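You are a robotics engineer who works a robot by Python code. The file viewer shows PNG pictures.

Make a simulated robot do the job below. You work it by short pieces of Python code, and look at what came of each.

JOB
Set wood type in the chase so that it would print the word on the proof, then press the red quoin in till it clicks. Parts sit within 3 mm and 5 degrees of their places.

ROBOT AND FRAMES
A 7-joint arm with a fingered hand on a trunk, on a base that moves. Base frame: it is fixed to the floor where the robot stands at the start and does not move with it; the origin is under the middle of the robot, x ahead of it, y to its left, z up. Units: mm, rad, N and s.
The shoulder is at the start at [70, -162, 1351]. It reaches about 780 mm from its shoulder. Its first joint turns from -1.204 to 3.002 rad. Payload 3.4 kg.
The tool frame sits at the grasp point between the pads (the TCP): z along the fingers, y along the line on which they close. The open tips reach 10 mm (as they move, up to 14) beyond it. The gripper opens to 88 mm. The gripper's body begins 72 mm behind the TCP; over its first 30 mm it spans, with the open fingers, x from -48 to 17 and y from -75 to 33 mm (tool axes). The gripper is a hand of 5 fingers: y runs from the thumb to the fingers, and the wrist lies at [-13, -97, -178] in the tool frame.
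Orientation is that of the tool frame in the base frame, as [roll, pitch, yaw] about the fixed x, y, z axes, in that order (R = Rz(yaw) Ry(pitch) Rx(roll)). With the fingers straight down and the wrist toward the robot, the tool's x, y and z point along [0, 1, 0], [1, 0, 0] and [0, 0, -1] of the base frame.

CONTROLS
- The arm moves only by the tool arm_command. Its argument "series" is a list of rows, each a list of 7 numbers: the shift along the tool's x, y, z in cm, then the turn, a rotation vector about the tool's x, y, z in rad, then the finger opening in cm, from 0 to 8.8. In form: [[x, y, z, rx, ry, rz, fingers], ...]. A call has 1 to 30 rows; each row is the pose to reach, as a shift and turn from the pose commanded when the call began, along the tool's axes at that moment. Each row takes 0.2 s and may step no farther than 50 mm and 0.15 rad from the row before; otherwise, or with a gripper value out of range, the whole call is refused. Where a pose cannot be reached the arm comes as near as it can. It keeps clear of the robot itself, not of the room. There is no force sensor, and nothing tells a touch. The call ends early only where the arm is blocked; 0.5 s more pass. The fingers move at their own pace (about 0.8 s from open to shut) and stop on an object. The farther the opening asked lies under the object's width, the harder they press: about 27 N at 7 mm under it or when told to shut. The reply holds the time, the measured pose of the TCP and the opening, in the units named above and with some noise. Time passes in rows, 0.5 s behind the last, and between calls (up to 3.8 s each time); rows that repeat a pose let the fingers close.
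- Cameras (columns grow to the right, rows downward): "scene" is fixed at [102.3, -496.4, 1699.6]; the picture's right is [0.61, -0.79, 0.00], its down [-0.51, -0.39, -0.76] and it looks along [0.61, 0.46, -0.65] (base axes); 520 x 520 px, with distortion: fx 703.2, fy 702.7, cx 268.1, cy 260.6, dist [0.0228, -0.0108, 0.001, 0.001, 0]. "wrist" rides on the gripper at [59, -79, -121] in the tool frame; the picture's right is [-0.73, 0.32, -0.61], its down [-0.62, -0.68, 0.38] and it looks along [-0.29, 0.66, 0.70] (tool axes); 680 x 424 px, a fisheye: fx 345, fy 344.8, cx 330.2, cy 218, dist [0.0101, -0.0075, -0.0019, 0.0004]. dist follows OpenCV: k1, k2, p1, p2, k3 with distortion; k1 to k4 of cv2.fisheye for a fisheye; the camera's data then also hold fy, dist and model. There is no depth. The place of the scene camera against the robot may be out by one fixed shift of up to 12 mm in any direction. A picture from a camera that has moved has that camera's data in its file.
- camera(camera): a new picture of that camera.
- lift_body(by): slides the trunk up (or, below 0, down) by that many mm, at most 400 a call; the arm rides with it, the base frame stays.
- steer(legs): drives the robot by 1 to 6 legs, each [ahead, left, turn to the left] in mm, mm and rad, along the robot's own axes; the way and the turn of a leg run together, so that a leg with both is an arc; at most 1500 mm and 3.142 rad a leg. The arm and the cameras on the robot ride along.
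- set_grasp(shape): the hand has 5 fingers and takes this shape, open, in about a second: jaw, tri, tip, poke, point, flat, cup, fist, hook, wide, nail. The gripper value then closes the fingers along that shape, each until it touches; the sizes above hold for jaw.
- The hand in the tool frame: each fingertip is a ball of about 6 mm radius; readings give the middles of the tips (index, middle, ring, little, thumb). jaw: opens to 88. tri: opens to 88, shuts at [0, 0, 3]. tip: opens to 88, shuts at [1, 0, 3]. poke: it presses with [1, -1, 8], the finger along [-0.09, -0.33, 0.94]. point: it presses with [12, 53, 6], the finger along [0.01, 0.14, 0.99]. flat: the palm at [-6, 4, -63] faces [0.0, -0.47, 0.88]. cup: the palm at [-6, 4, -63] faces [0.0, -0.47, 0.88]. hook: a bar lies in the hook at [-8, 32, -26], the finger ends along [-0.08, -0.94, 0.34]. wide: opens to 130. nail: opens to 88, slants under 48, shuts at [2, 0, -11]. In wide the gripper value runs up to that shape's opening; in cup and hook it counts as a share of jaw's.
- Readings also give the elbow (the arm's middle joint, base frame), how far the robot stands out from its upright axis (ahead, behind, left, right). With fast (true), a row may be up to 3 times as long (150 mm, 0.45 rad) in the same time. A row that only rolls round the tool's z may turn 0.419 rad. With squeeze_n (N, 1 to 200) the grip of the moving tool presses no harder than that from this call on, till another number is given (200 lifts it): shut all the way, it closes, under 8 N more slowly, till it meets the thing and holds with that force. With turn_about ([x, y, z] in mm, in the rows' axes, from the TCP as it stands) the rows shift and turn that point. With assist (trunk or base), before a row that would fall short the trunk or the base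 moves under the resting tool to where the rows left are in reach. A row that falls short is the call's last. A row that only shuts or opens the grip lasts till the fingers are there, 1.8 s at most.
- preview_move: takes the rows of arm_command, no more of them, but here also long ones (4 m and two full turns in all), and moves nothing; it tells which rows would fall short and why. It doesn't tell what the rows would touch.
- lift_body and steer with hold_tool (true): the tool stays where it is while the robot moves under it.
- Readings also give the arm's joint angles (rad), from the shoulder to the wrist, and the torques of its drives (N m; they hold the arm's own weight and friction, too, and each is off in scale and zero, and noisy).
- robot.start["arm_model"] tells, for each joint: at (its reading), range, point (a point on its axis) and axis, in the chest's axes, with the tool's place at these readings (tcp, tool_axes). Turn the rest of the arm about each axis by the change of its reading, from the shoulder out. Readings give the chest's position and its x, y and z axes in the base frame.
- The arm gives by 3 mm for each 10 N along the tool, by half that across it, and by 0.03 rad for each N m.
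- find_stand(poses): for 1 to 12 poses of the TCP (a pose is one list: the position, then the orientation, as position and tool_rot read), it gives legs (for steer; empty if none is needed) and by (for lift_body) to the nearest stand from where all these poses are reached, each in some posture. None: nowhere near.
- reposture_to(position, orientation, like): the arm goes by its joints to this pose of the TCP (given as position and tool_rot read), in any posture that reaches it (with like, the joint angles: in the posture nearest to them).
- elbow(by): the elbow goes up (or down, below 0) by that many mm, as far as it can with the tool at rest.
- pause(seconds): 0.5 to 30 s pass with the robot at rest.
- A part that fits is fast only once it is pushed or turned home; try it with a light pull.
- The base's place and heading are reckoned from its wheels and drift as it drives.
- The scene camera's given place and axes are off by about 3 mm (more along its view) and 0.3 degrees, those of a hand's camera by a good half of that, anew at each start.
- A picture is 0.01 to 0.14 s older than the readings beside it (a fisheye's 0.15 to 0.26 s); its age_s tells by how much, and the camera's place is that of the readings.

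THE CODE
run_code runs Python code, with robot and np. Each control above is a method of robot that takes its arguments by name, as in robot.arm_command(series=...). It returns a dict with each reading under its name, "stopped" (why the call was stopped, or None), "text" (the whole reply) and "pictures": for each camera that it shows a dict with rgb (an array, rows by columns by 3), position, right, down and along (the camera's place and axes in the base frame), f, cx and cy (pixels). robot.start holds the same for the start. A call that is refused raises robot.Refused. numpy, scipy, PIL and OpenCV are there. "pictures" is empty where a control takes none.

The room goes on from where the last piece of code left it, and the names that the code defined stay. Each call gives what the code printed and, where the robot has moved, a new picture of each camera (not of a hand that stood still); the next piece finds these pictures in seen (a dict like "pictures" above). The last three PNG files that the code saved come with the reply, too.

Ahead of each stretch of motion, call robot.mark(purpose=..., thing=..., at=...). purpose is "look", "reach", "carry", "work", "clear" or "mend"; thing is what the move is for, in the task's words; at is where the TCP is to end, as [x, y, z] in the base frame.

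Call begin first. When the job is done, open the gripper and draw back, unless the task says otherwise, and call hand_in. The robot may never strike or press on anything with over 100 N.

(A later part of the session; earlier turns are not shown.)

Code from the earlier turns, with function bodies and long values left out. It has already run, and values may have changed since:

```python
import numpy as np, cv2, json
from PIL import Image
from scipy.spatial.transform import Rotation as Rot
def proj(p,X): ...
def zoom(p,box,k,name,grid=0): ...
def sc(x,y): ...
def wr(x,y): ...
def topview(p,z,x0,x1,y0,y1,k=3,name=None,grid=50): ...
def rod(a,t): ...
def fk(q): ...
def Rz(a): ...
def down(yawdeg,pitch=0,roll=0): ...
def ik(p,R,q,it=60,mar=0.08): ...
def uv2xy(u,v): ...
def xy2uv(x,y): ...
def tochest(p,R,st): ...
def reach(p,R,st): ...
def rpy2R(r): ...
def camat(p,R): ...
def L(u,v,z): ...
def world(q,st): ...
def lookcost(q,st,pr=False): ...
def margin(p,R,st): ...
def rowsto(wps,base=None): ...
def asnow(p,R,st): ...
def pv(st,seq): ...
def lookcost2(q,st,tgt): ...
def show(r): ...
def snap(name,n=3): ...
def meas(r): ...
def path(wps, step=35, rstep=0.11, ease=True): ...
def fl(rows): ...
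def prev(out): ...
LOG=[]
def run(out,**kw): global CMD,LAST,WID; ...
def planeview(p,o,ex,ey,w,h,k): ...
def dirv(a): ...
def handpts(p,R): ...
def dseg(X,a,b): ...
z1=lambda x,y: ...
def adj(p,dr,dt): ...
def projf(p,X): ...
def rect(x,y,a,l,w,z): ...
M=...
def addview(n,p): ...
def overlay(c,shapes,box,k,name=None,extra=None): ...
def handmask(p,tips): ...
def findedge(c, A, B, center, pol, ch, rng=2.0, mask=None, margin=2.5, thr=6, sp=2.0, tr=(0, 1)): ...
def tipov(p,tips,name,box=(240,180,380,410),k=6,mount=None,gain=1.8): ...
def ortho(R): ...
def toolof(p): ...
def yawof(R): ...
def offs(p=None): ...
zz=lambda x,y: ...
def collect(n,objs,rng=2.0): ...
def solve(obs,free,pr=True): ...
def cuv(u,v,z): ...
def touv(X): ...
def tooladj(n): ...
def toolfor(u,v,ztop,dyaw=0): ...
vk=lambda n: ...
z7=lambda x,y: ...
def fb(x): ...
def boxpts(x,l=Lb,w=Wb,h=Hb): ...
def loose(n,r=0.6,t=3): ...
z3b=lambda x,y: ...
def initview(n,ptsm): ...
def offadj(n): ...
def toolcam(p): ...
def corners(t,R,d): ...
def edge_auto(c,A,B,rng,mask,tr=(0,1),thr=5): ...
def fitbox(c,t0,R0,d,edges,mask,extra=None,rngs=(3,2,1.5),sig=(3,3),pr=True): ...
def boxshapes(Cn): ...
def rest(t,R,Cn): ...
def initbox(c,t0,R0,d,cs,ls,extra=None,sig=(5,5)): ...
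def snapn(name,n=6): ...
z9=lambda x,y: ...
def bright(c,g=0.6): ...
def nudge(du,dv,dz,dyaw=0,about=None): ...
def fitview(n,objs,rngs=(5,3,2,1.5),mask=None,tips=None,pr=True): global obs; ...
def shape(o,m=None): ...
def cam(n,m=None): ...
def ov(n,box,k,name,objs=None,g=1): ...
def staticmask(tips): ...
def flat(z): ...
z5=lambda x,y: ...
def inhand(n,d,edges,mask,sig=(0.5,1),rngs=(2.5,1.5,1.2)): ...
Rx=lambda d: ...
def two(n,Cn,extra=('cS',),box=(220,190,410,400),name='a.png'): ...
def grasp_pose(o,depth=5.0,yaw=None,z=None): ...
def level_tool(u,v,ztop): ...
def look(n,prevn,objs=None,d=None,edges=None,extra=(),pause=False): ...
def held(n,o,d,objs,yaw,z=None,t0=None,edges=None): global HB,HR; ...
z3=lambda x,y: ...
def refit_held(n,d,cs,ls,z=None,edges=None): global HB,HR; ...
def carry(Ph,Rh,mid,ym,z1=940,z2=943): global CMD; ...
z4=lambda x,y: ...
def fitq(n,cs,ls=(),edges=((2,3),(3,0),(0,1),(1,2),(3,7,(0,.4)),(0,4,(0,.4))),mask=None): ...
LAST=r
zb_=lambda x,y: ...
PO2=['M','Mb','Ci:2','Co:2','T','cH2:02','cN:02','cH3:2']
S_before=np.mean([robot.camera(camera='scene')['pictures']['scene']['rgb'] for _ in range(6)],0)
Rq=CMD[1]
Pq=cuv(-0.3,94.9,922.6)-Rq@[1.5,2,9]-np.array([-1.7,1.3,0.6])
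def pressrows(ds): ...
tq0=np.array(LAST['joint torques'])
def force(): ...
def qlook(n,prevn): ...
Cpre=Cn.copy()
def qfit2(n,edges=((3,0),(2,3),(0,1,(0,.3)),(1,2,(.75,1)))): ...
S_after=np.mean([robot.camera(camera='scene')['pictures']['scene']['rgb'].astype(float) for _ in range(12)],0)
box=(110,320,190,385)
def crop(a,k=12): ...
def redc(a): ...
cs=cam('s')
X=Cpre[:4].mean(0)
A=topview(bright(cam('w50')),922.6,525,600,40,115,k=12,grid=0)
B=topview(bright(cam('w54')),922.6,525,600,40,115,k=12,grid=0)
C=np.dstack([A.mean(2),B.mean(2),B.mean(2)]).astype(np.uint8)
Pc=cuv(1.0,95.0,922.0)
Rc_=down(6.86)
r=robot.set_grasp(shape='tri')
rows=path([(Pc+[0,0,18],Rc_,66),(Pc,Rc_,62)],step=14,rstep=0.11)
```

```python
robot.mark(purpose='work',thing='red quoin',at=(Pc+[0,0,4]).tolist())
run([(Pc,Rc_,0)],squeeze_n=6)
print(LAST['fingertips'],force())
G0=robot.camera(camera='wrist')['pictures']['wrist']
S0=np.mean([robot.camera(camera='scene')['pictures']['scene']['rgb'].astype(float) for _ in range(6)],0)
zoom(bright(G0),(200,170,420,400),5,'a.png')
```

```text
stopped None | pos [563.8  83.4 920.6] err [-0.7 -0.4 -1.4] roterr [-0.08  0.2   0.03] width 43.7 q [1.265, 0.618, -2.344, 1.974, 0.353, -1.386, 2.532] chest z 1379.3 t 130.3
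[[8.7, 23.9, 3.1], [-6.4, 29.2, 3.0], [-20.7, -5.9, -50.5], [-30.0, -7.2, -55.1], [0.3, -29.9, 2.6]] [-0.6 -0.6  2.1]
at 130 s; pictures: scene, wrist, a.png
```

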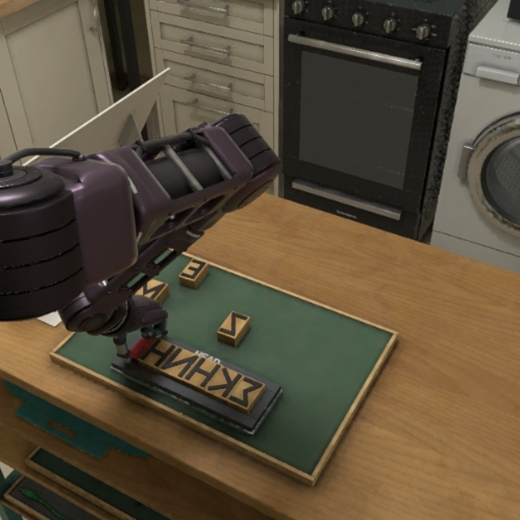

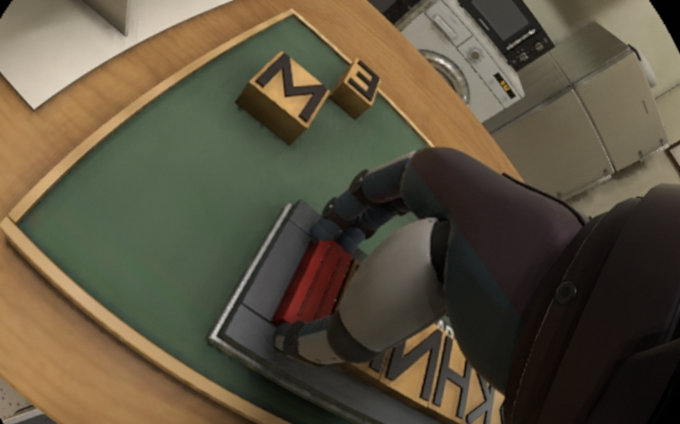

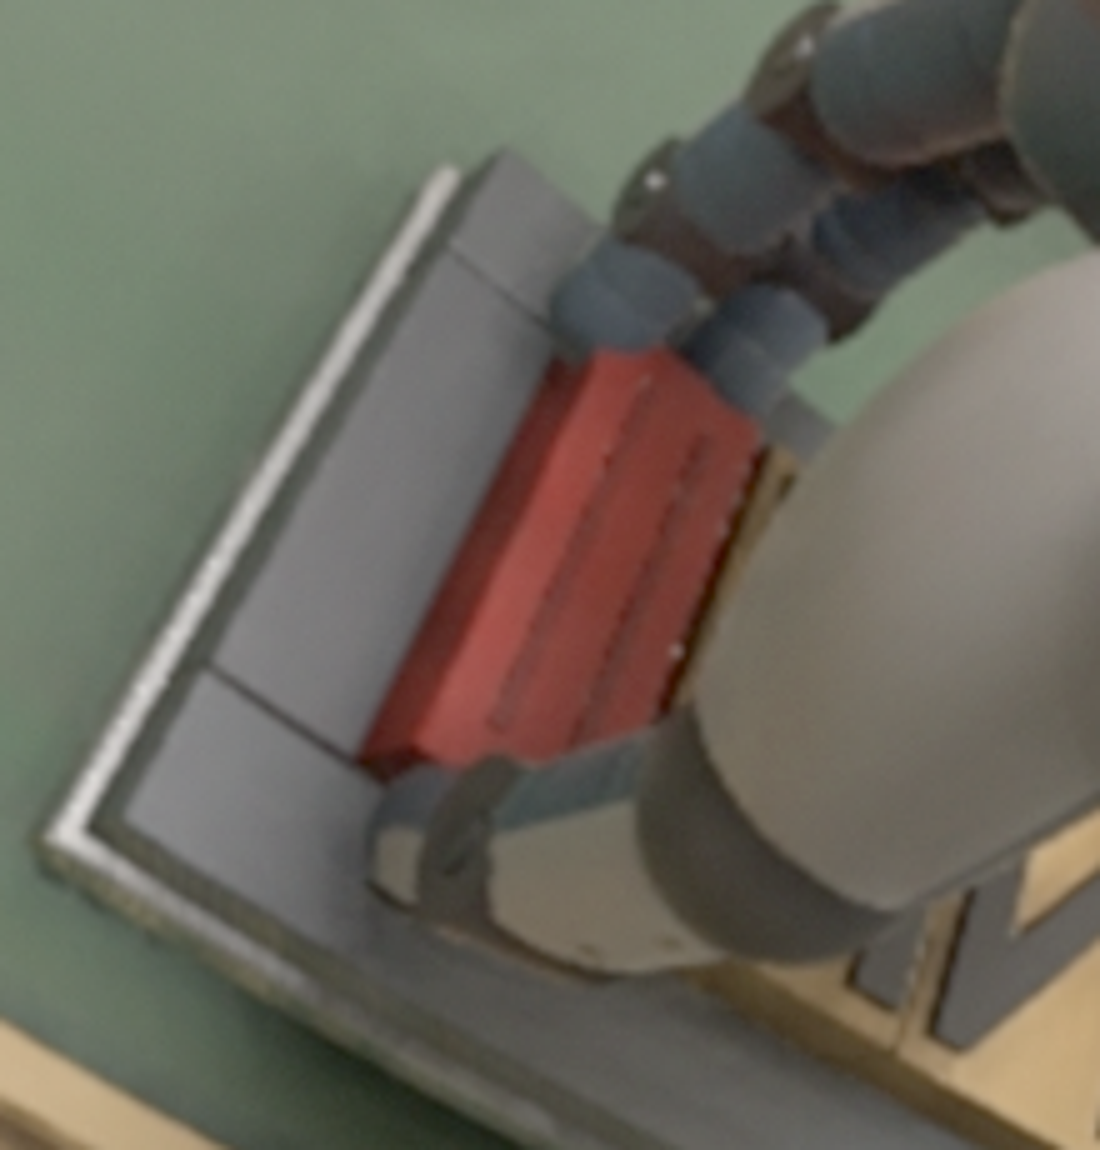

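```python
run([(Pc+[0,0,2],Rc_,0),(Pc+[0,0,4],Rc_,0),(Pc+[0,0,4],Rc_,0)])
print(LAST['fingertips'],force(),offs())
G1=robot.camera(camera='wrist')['pictures']['wrist']
S1=np.mean([robot.camera(camera='scene')['pictures']['scene']['rgb'].astype(float) for _ in range(6)],0)
zoom(bright(G1),(200,170,420,400),5,'a.png')
Image.fromarray(np.vstack([crop(S0),crop(S1)])).save('b.png')
print(redc(S0),redc(S1))
```

```text
stopped None | pos [564.6  84.5 925.7] err [ 0.1  0.7 -0.3] roterr [-0.08  0.2   0.03] width 42.8 q [1.272, 0.623, -2.34, 1.988, 0.356, -1.395, 2.529] chest z 1379.3 t 131.1
[[7.4, 24.7, 4.0], [-8.1, 29.0, 4.0], [-21.1, -5.3, -53.8], [-30.8, -6.1, -58.3], [0.3, -29.9, 2.6]] [ 0.3  0.7 -2.3] (array([-0.88178242,  1.42253146, -0.57781489]), array([-0.00280299,  0.32203137,  0.00929011]))
(np.float64(29.509291294287884), np.float64(28.220722757022994), np.float64(53.086922630965375)) (np.float64(30.824619782167165), np.float64(26.788009636113447), np.float64(64.75414187562808))
at 131 s; pictures: scene, wrist, a.png, b.png
```

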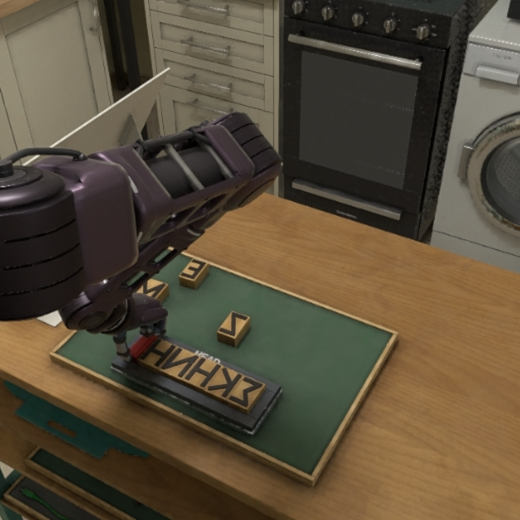

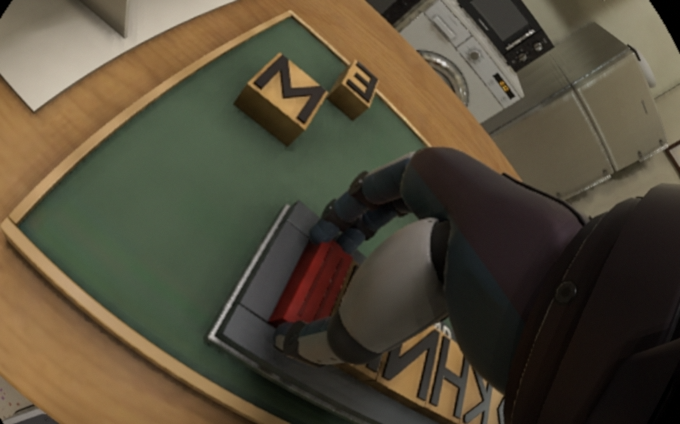

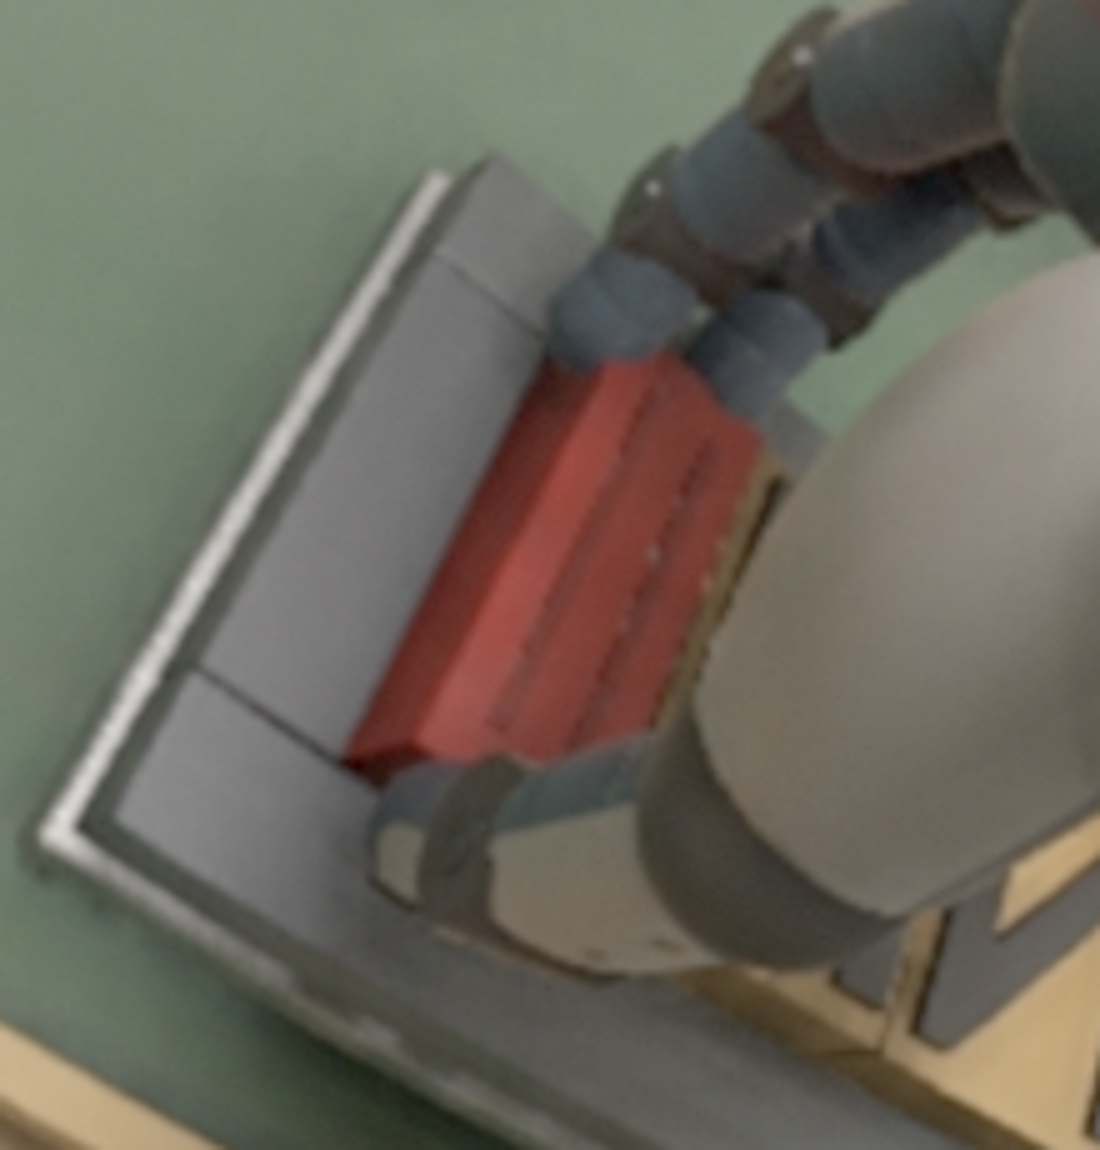

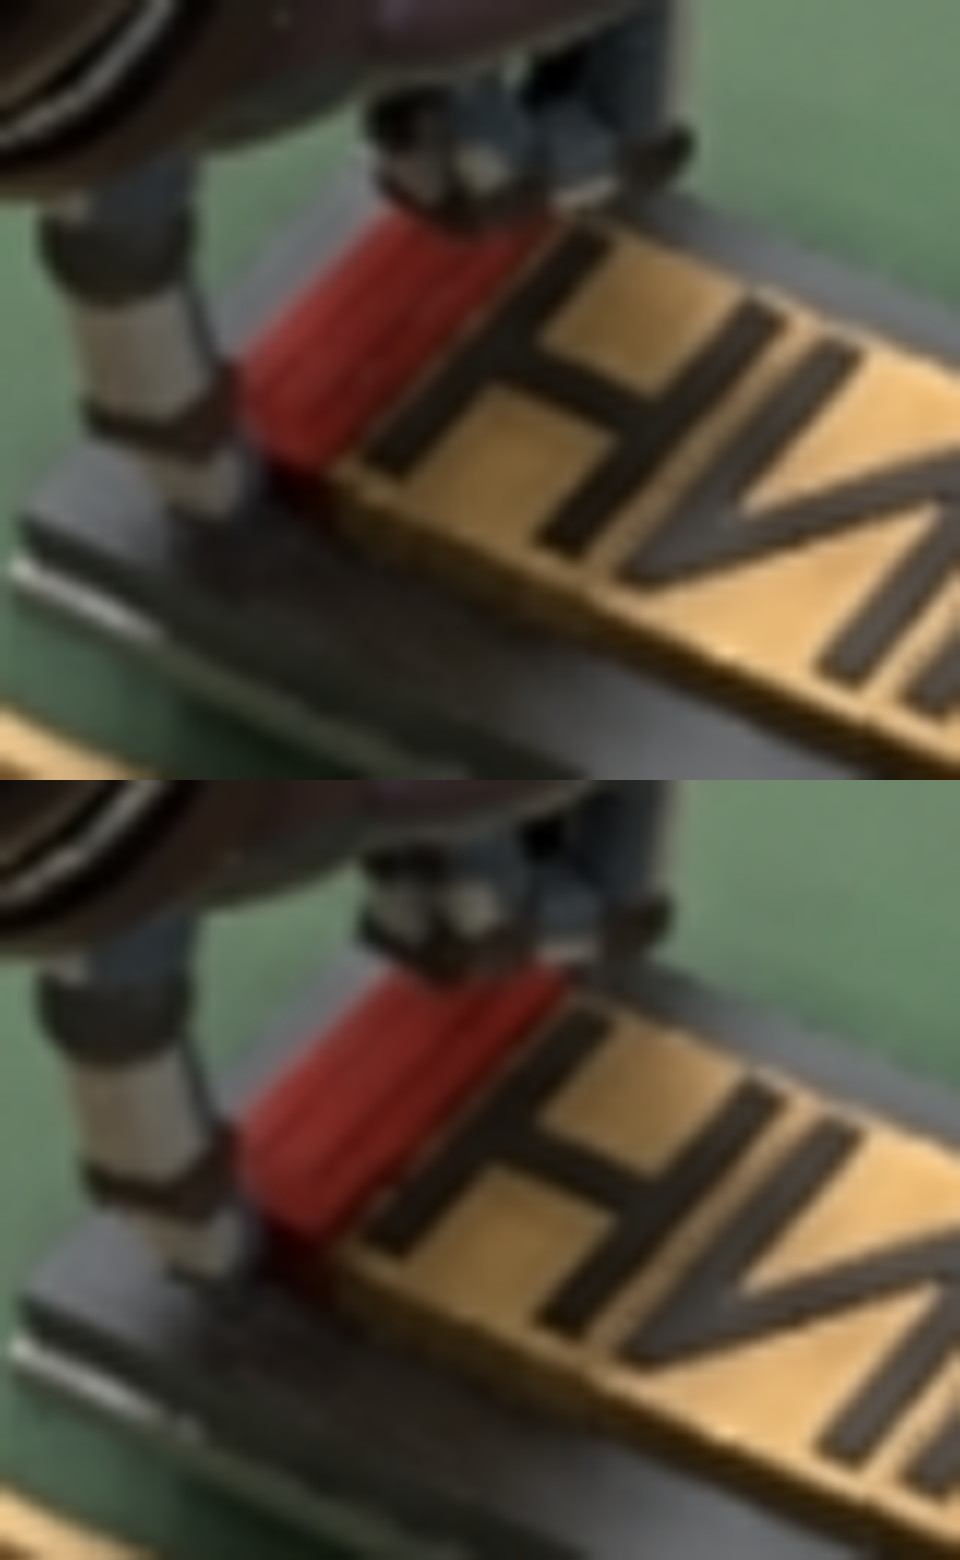

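```python
def frc(L,ref):
    q=np.array(L['joint angles']); P,R,ps,ax=fk(q); J=np.cross(ax,P-ps)/1000
    F=np.linalg.lstsq(J,-(np.array(L['joint torques'])-np.array(ref)),rcond=None)[0]; return (np.array(L['chest axes']).T@F).round(1)
idx={round(L['clock'],1):L for L in LOG}
for t in sorted(idx)[-18:]:
    L=idx[t]; print(t,L['position'],L['width'],L['joint torques'])
print('carry vs empty at pick',frc(idx[111.0],idx[106.6]['joint torques']))
for t in (114.6,116.2,116.8): print(t,frc(idx[t],idx[118.4]['joint torques']))
Ls=[robot.camera(camera='scene') for _ in range(12)]
print([L['clock'] for L in Ls][::4])
T=np.array([L['joint torques'] for L in Ls]); print(T.mean(0).round(2),T.std(0).round(2))
Lm=dict(Ls[0]); Lm['joint torques']=T.mean(0); print('now',frc(Lm,idx[128.7]['joint torques']),frc(Lm,tq0), np.mean([L['position'] for L in Ls],0))
```

```text
101.1 [569.2, 48.9, 921.7] 46.8 [9.22, 3.26, 2.22, 1.32, 0.03, -0.88, -0.05]
102.7 [569.2, 50.0, 921.1] 57.7 [10.6, 1.58, 3.35, 1.68, -0.3, -0.52, -0.01]
103.6 [568.5, 50.8, 942.9] 61.1 [11.1, 1.8, 3.53, 1.71, -0.18, -0.47, -0.07]
106.6 [624.0, -157.9, 927.3] 64.0 [4.2, 7.27, 2.86, 1.09, -0.09, -0.44, -0.06]
109.2 [623.2, -156.5, 908.2] 46.1 [3.62, 7.71, 2.48, 0.71, -0.17, -0.52, -0.02]
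111.0 [623.5, -157.0, 921.9] 46.1 [3.41, 7.44, 2.62, 0.87, -0.24, -0.51, 0.06]
114.6 [567.3, 86.9, 928.2] 46.3 [11.44, 0.99, 3.78, 1.62, -0.34, -0.56, -0.05]
116.2 [566.7, 83.0, 924.6] 45.3 [10.23, 0.98, 3.13, 2.23, 0.01, -0.27, 0.0]
116.8 [565.3, 82.7, 922.2] 45.3 [10.22, -0.36, 3.35, 2.26, 0.01, -0.02, -0.02]
118.4 [564.8, 82.6, 921.8] 56.0 [11.71, 1.25, 3.47, 1.42, -0.24, -0.56, -0.01]
119.6 [564.2, 82.6, 953.0] 56.6 [11.41, 0.98, 3.7, 1.75, -0.32, -0.48, 0.06]
122.8 [564.6, 79.8, 929.5] 0.0 [5.33, -1.26, 1.68, 1.77, 0.62, 1.57, -0.09]
123.7 [565.6, 81.2, 928.6] 0.0 [1.03, -1.79, -1.43, 1.98, 2.0, 3.13, -0.23]
124.8 [565.5, 81.3, 928.8] 0.0 [-2.45, -3.43, -3.39, 0.95, 2.65, 4.4, -0.23]
126.0 [563.5, 80.3, 951.3] 0.0 [10.99, 1.18, 3.89, 1.84, -0.31, -0.42, -0.06]
128.7 [564.1, 83.3, 920.6] 62.8 [11.23, 1.54, 3.58, 1.53, -0.27, -0.59, -0.01]
130.3 [563.8, 83.4, 920.6] 43.7 [10.98, 0.99, 3.4, 1.35, -0.3, -0.48, 0.01]
131.1 [564.6, 84.5, 925.7] 42.8 [11.74, 1.31, 3.6, 1.91, -0.15, -0.49, -0.03]
carry vs empty at pick [0.2 0.7 1. ]
114.6 [ 0.5 -0.5  0.2]
116.2 [2.2 0.7 1.2]
116.8 [ 2.7 -1.7  3.4]
Traceback (most recent call last):
  File "code106", line 10, in <module>
    print([L['clock'] for L in Ls][::4])
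           ~^^^^^^^^^
KeyError: 'clock'
at 131 s; pictures: none, as the robot has not moved
```

```python
print(Ls[0].keys()); print({k:(np.round(v,2) if np.isscalar(v) else v) for k,v in M.items() if not k.startswith('w') and not k.startswith('s_')})
print(PO2)
try:
    print(robot.preview_move(series=[[0,0,0,0,0,0,0]]).keys())
except Exception as e: print(e)
```

```text
dict_keys(['stopped', 'text', 'taken', 'pictures'])
{'zt': np.float64(913.17), 'zb': np.float64(892.37), 'L': np.float64(50.83), 'zc': np.float64(910.84), 'zf': np.float64(900.58), 'zq': np.float64(913.05), 'zr': np.float64(895.49), 'Sx': np.float64(657.29), 'Sy': np.float64(77.46), 'Sa': np.float64(53.1), 'Sw': np.float64(33.72), 'Kx': np.float64(703.64), 'Ky': np.float64(-147.41), 'Ka': np.float64(144.39), 'Kw': np.float64(36.04), 'H3x': np.float64(744.13), 'H3y': np.float64(-65.43), 'H3a': np.float64(23.08), 'H3w': np.float64(38.1), 'Nx': np.float64(595.66), 'Ny': np.float64(173.54), 'Na': np.float64(-58.54), 'Nw': np.float64(41.0), 'H2x': np.float64(755.03), 'H2y': np.float64(70.31), 'H2a': np.float64(104.33), 'H2w': np.float64(38.3), 'Mx': np.float64(664.62), 'My': np.float64(167.37), 'Ma': np.float64(11.1), 'Mw': np.float64(46.56), 'Zx': np.float64(684.3), 'Zy': np.float64(3.52), 'Za': np.float64(10.16), 'Zw': np.float64(31.85), 'Cx': np.float64(574.84), 'Cy': np.float64(-10.66), 'Ca': np.float64(6.86), 'Wi': np.float64(52.35), 'Li': np.float64(210.2), 't': np.float64(15.14), 'Qx': np.float64(621.91), 'Qy': np.float64(-159.27), 'Qa': np.float64(30.62), 'Ql': np.float64(50.52), 'Qw': np.float64(19.59), 'Tx': np.float64(659.46), 'Ty': np.float64(-0.13), 'Ta': np.float64(6.87), 'Tl': np.float64(289.43), 'Tw': np.float64(440.27), 'm0': np.float64(-0.14), 'm1': np.float64(-0.11), 'm2': np.float64(0.04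), 'm3': np.float64(-0.23), 'm4': np.float64(0.26), 'm5': np.float64(-2.06), 'Gx': np.float64(658.91), 'Gy': np.float64(79.98), 'Ga': np.float64(53.25), 'Gw': np.float64(33.6), 'bw': np.float64(0.29), 'bs': np.float64(0.22), 'bf': np.float64(-0.14), 'cSu': np.float64(-0.26), 'cSv': np.float64(-87.7), 'cSa': np.float64(1.6), 'zs': np.float64(921.53), 'cKu': np.float64(0.0), 'cKv': np.float64(-52.8), 'cKa': np.float64(0.0), 'cH3u': np.float64(0.0), 'cH3v': np.float64(-15.5), 'cH3a': np.float64(0.0), 'cNu': np.float64(-0.5), 'cNv': np.float64(24.1), 'cNa': np.float64(0.1), 'cH2u': np.float64(-0.15), 'cH2v': np.float64(64.0), 'cH2a': np.float64(0.3)}
['M', 'Mb', 'Ci:2', 'Co:2', 'T', 'cH2:02', 'cN:02', 'cH3:2']
dict_keys(['stopped', 'text', 'every row is in reach', 'fingertips at the last pose, as now bent (base frame)', 'pictures'])
at 131 s; pictures: scene, wrist
```

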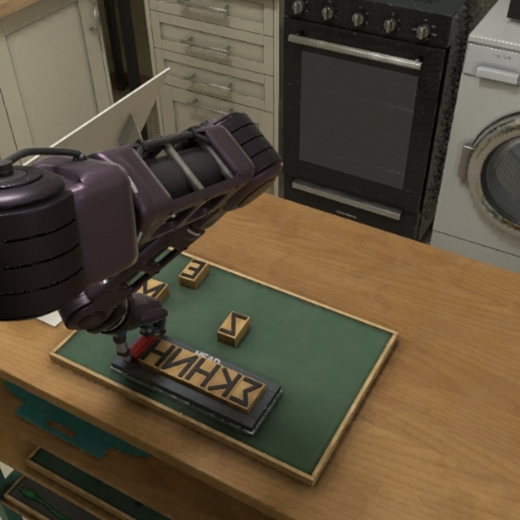

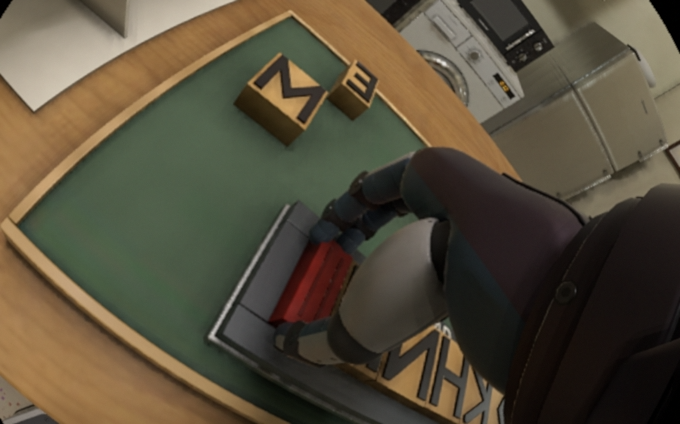

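```python
robot.mark(purpose='mend',thing='red quoin',at=(Pq+[0,0,21]).tolist())
p1=Pc+[0,0,1.5]
rows=[(p1,Rc_,0),(p1,Rc_,60)]
rows+= [(p1+[0,0,7],Rc_,60)]
for f,z in ((0.35,18),(0.75,26),(1,28.5),(1,28.5)):
    pp=p1*(1-f)+Pq*f; pp[2]=p1[2]+z
    rows.append((pp,down(6.86+(20-6.86)*f),60))
print(rows[-1][0],Pq+[0,0,21],prev(rows))
run(rows); print(force(),offs())
qlook('w55','w50'); qfit2('w55')
def tv(n): return topview(bright(cam(n)),922.6,525,600,40,115,k=12,grid=0)
A,B,Cc=tv('w50'),tv('w54'),tv('w55')
Image.fromarray(np.hstack([np.dstack([Cc.mean(2),X.mean(2),X.mean(2)]).astype(np.uint8) for X in (A,B)])).save('c.png')
Image.fromarray(np.hstack([A[:,150:750],B[:,150:750],Cc[:,150:750]])).save('b.png')
```

```text
[563.53706012  80.13148637 952.        ] [563.53706012  80.13148637 952.        ] every row is in reach
stopped None | pos [563.2  81.  951.8] err [-0.3  0.9 -0.2] roterr [-0.14  0.23  0.01] width 61.8 q [1.319, 0.749, -2.328, 2.117, 0.232, -1.335, 2.306] chest z 1376.6 t 133.2
[-0.   0.6  0. ] (array([-0.65352912,  1.42755592,  0.52583436]), array([-0.22555864,  0.17395193, -0.085294  ]))
offset [-1.61  1.58 -0.67] [-0.46  0.3  -1.16]
tool z 951.33
w55 du,dv,dz [-0.29 -0.31  0.9 ] sd [0.22 0.12 0.37] [(3, 0, 38), (2, 3, 19), (0, 1, 16), (1, 2, 41)]
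at 133 s; pictures: scene, wrist, a.png, c.png, b.png
```

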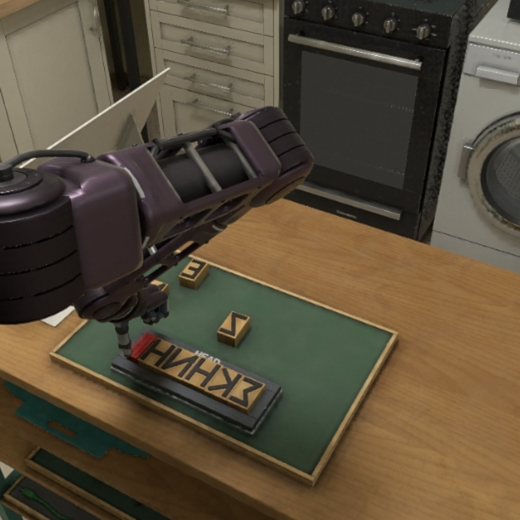

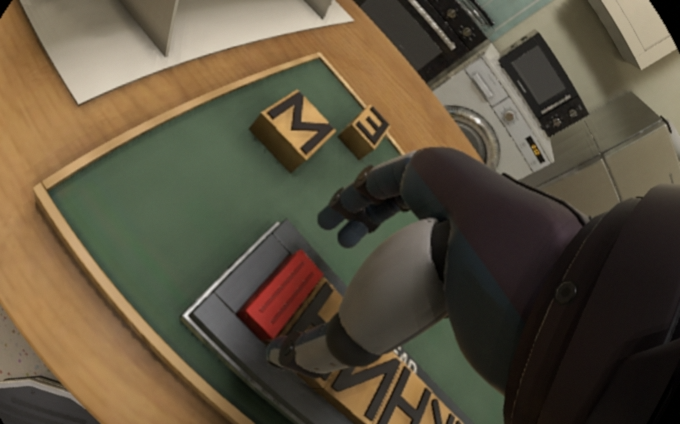

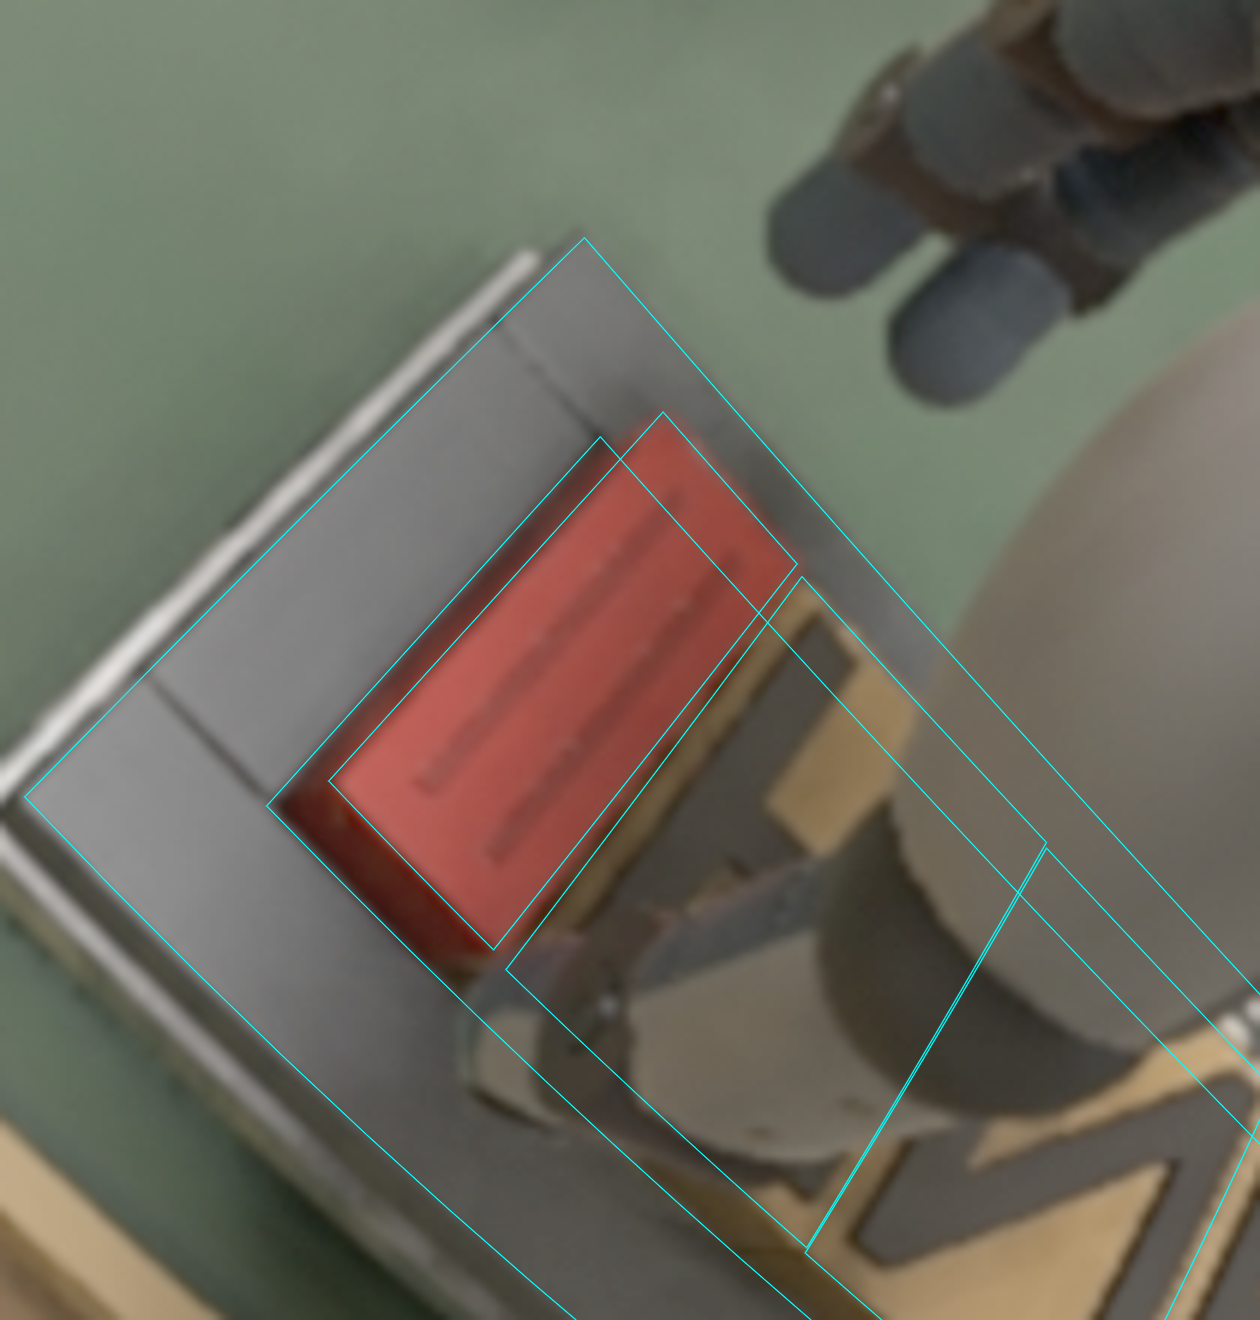

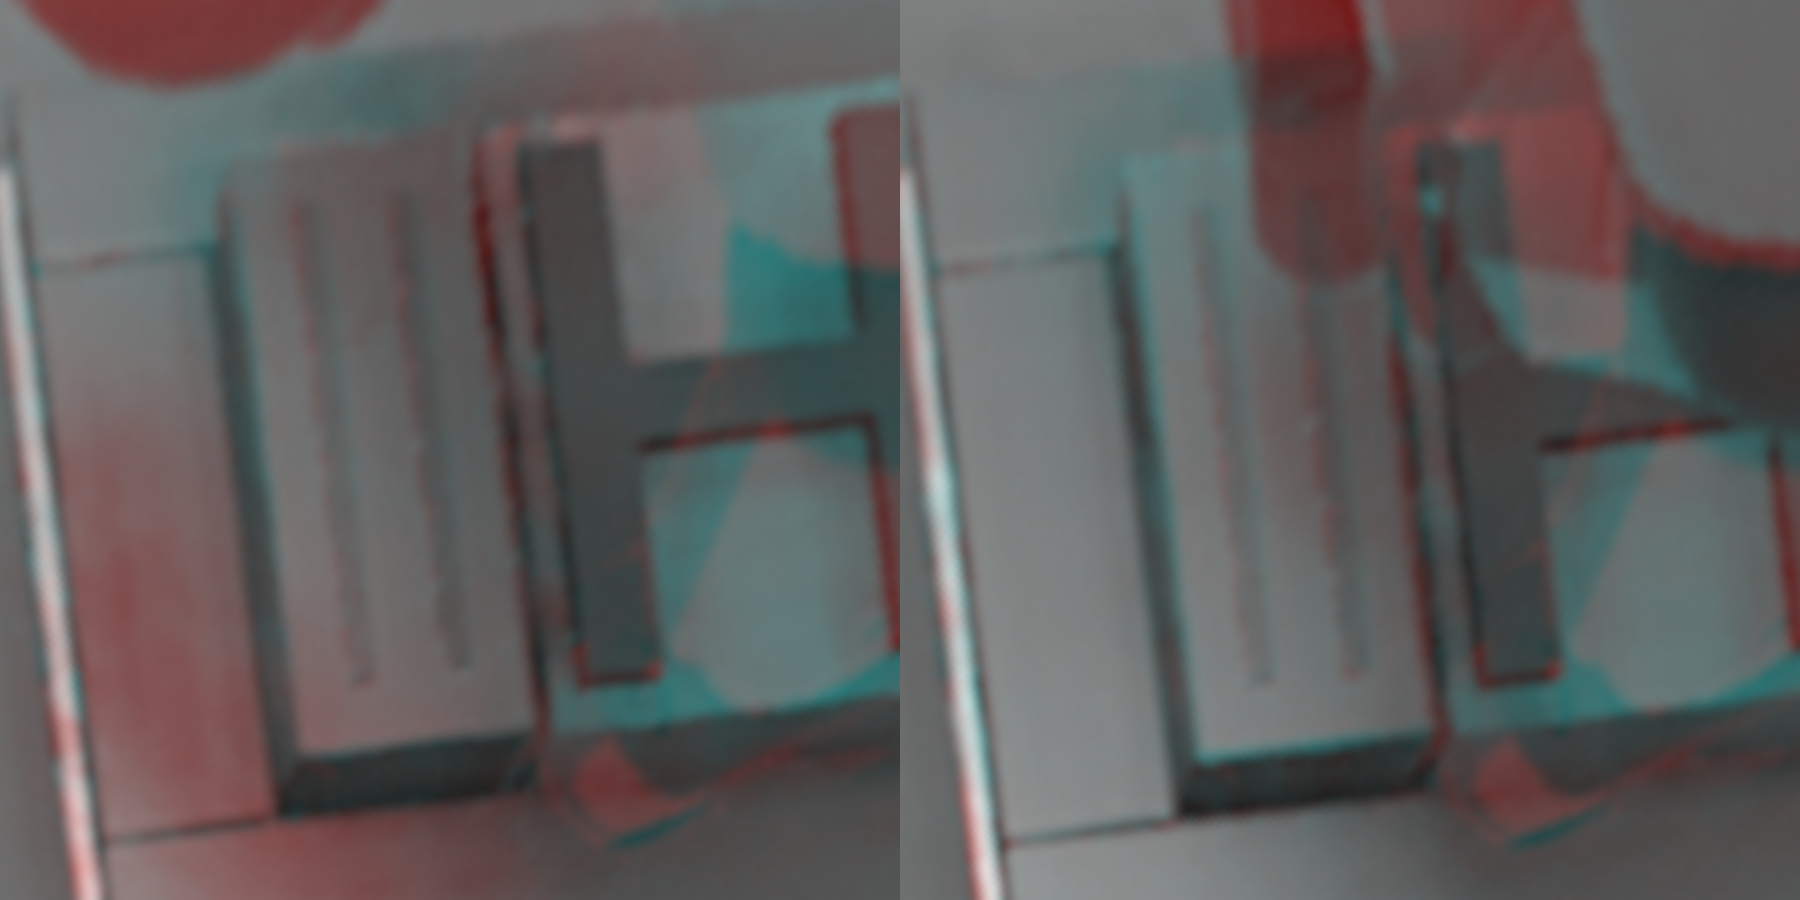

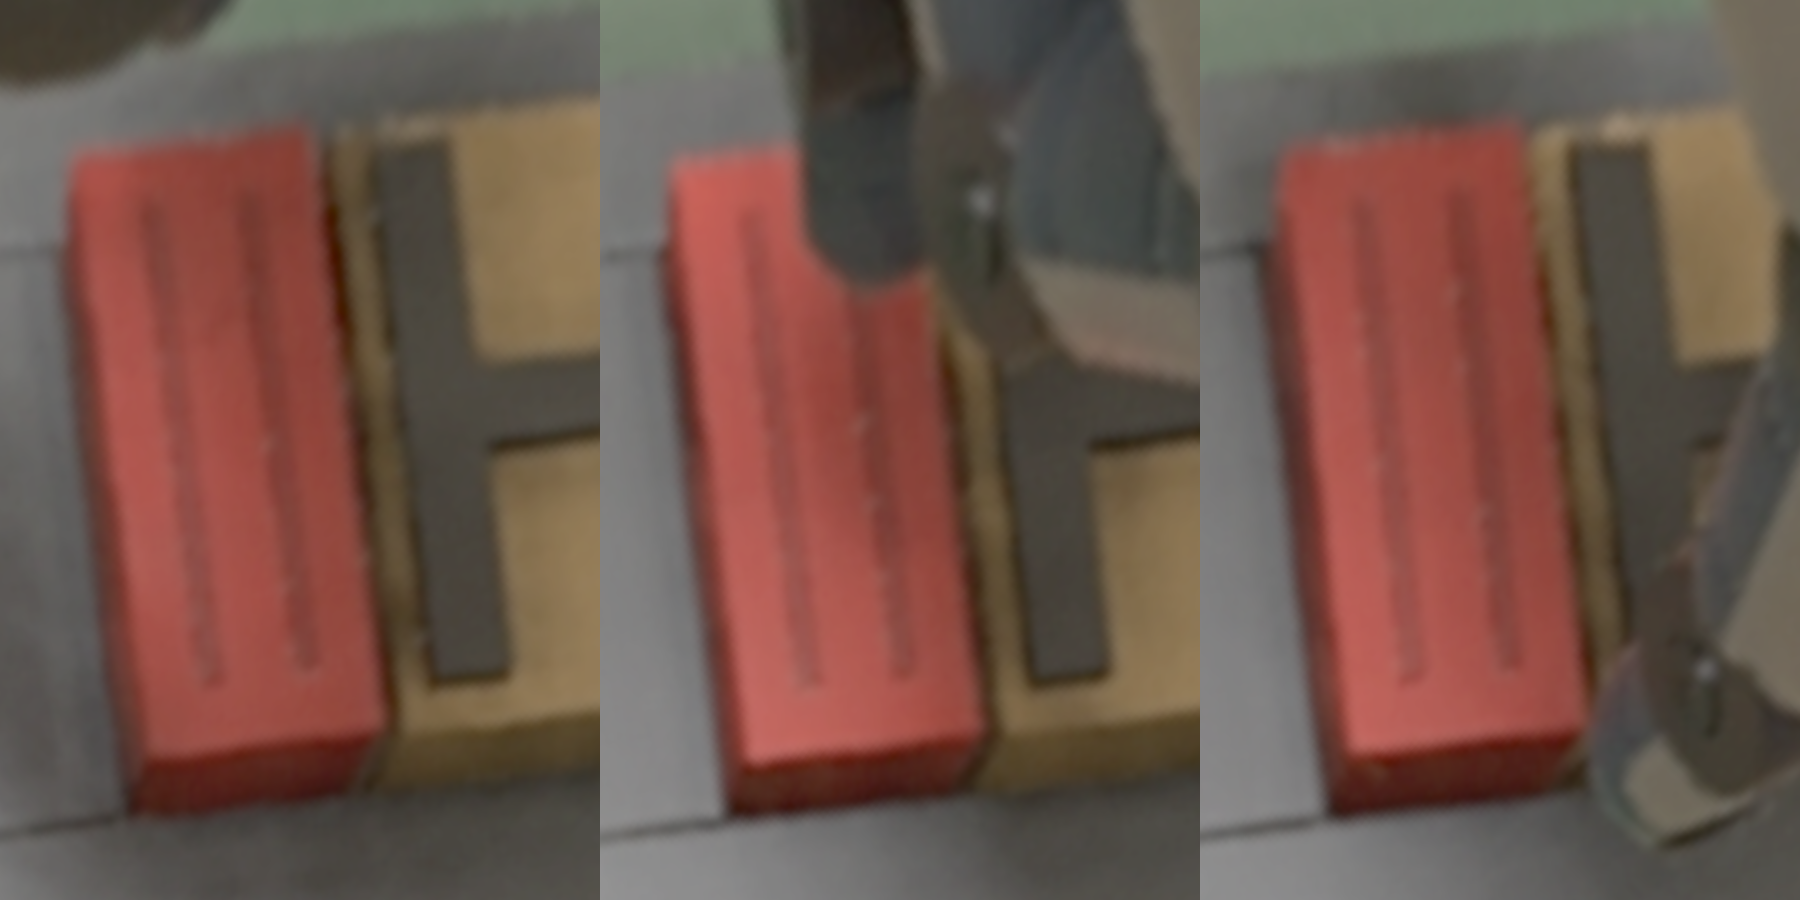

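```python
S_now=np.mean([robot.camera(camera='scene')['pictures']['scene']['rgb'].astype(float) for _ in range(16)],0)
box=(120,325,165,368)
Image.fromarray(np.hstack([crop(S,14) for S in (S_before,S_after,S_now)])).save('a.png')
from scipy.ndimage import map_coordinates
def prof(S,P0,P1,nrm,ts,ds,ch):
    S=np.asarray(S,float)
    I={'red':(S[...,0]-S[...,1])/(S.sum(2)+1),'g':np.log(S[...,1]+5),'r':np.log(S[...,0]+5),'y':S@[.3,.59,.11]}[ch]
    out=[]
    for d in ds:
        X=P0+ts[:,None]*(P1-P0)+d*nrm; uv=proj(cs,X); out.append(map_coordinates(I,[uv[:,1],uv[:,0]],order=3).mean())
    return np.array(out)
import matplotlib; matplotlib.use('Agg'); import matplotlib.pyplot as plt
eu=Rz(np.radians(M['Ca']))[:,0]; ev=Rz(np.radians(M['Ca']))[:,1]
fig,ax=plt.subplots(2,3,figsize=(18,10))
for S,nm in ((S_before,'before'),(S_after,'pressed'),(S_now,'now')):
    ds=np.arange(-20,20,.2)
    for k,ch in enumerate(('red','y','g')):
        ax[0,k].plot(ds,prof(S,cuv(-12,94.6,921.4),cuv(18,94.6,921.4),ev,np.linspace(0,1,40),ds,ch),label=nm); ax[0,k].set_title('across v '+ch); ax[0,k].grid(True)
    ds=np.arange(-40,36,.2)
    for k,ch in enumerate(('red','y','g')):
        ax[1,k].plot(ds,prof(S,cuv(0,88,921.4),cuv(0,98,921.4),eu,np.linspace(0,1,20),ds,ch),label=nm); ax[1,k].set_title('along u '+ch); ax[1,k].grid(True)
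ax[0,0].legend(); plt.tight_layout(); plt.savefig('b.png',dpi=100); plt.close()
```

```text
Traceback (most recent call last):
  File "code109", line 12, in <module>
    import matplotlib; matplotlib.use('Agg'); import matplotlib.pyplot as plt
    ^^^^^^^^^^^^^^^^^
ModuleNotFoundError: No module named 'matplotlib'
at 133 s; pictures: a.png
```

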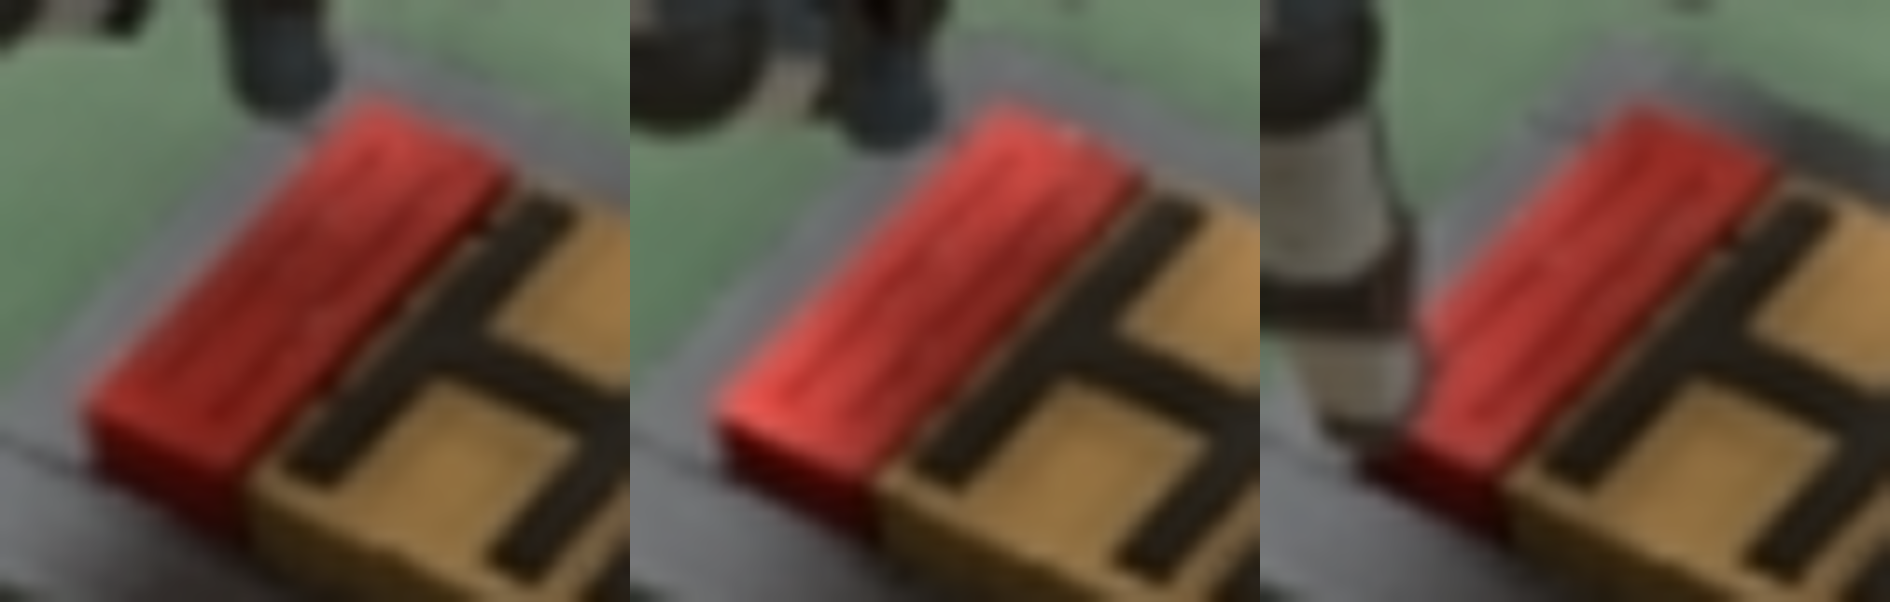

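```python
eu=Rz(np.radians(M['Ca']))[:,0]; ev=Rz(np.radians(M['Ca']))[:,1]
def prof2(c,S,P0,P1,nrm,ds,ch,n=40):
    S=np.asarray(S,float); ts=np.linspace(0,1,n)
    I={'red':(S[...,0]-S[...,1])/(S.sum(2)+1),'y':S@[.3,.59,.11],'g':S[...,1]}[ch]
    from scipy.ndimage import spline_filter
    I=spline_filter(I,3); out=[]
    for d in ds:
        X=P0+ts[:,None]*(P1-P0)+d*nrm; uv=proj(c,X); out.append(map_coordinates(I,[uv[:,1],uv[:,0]],order=3,prefilter=False).mean())
    return np.array(out)
def plot(curves,xs,W=900,H=400,title=''):
    im=np.full((H,W,3),255,np.uint8); lo=min(c.min() for c in curves); hi=max(c.max() for c in curves)
    for x in range(int(np.ceil(xs[0]/2)*2),int(xs[-1])+1,2):
        X=int((x-xs[0])/(xs[-1]-xs[0])*W); cv2.line(im,(X,0),(X,H),(220,220,220),1); cv2.putText(im,str(x),(X-8,H-4),0,0.35,(0,0,0),1)
    for c,col in zip(curves,((0,0,255),(255,0,0),(0,160,0),(0,0,0),(200,120,0))):
        pts=np.c_[(xs-xs[0])/(xs[-1]-xs[0])*W,(1-(c-lo)/(hi-lo))*(H-30)+10]
        cv2.polylines(im,[(pts*16).astype(np.int32)],False,col,1,cv2.LINE_AA,4)
    cv2.putText(im,title,(5,15),0,0.5,(0,0,0),1); return im
ds=np.arange(-18,16,.1)
sc=[(cs,S) for S in (S_before,S_after,S_now)]
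wr=[(cam(n),cam(n)['rgb']) for n in ('w50','w54','w55')]
ims=[]
for nm,views,(u0,u1) in (('scene',sc,(-5,18)),('wrist',wr,(-15,8))):
    ims.append(np.hstack([plot([prof2(c,S,cuv(u0,94.6,921.4),cuv(u1,94.6,921.4),ev,ds,ch) for c,S in views],ds,title=nm+' across v '+ch+' blue before, red pressed, green now') for ch in ('red','y')]))
Image.fromarray(np.vstack(ims)).save('a.png')
ds=np.arange(-38,32,.1); ims=[]
for nm,views,(v0,v1) in (('scene',sc,(87,94)),('wrist',wr,(98,103))):
    ims.append(np.hstack([plot([prof2(c,S,cuv(0,v0,921.4),cuv(0,v1,921.4),eu,ds,ch) for c,S in views],ds,title=nm+' along u '+ch) for ch in ('red','y')]))
Image.fromarray(np.vstack(ims)).save('b.png')
```

```text
at 133 s; pictures: a.png, b.png
```

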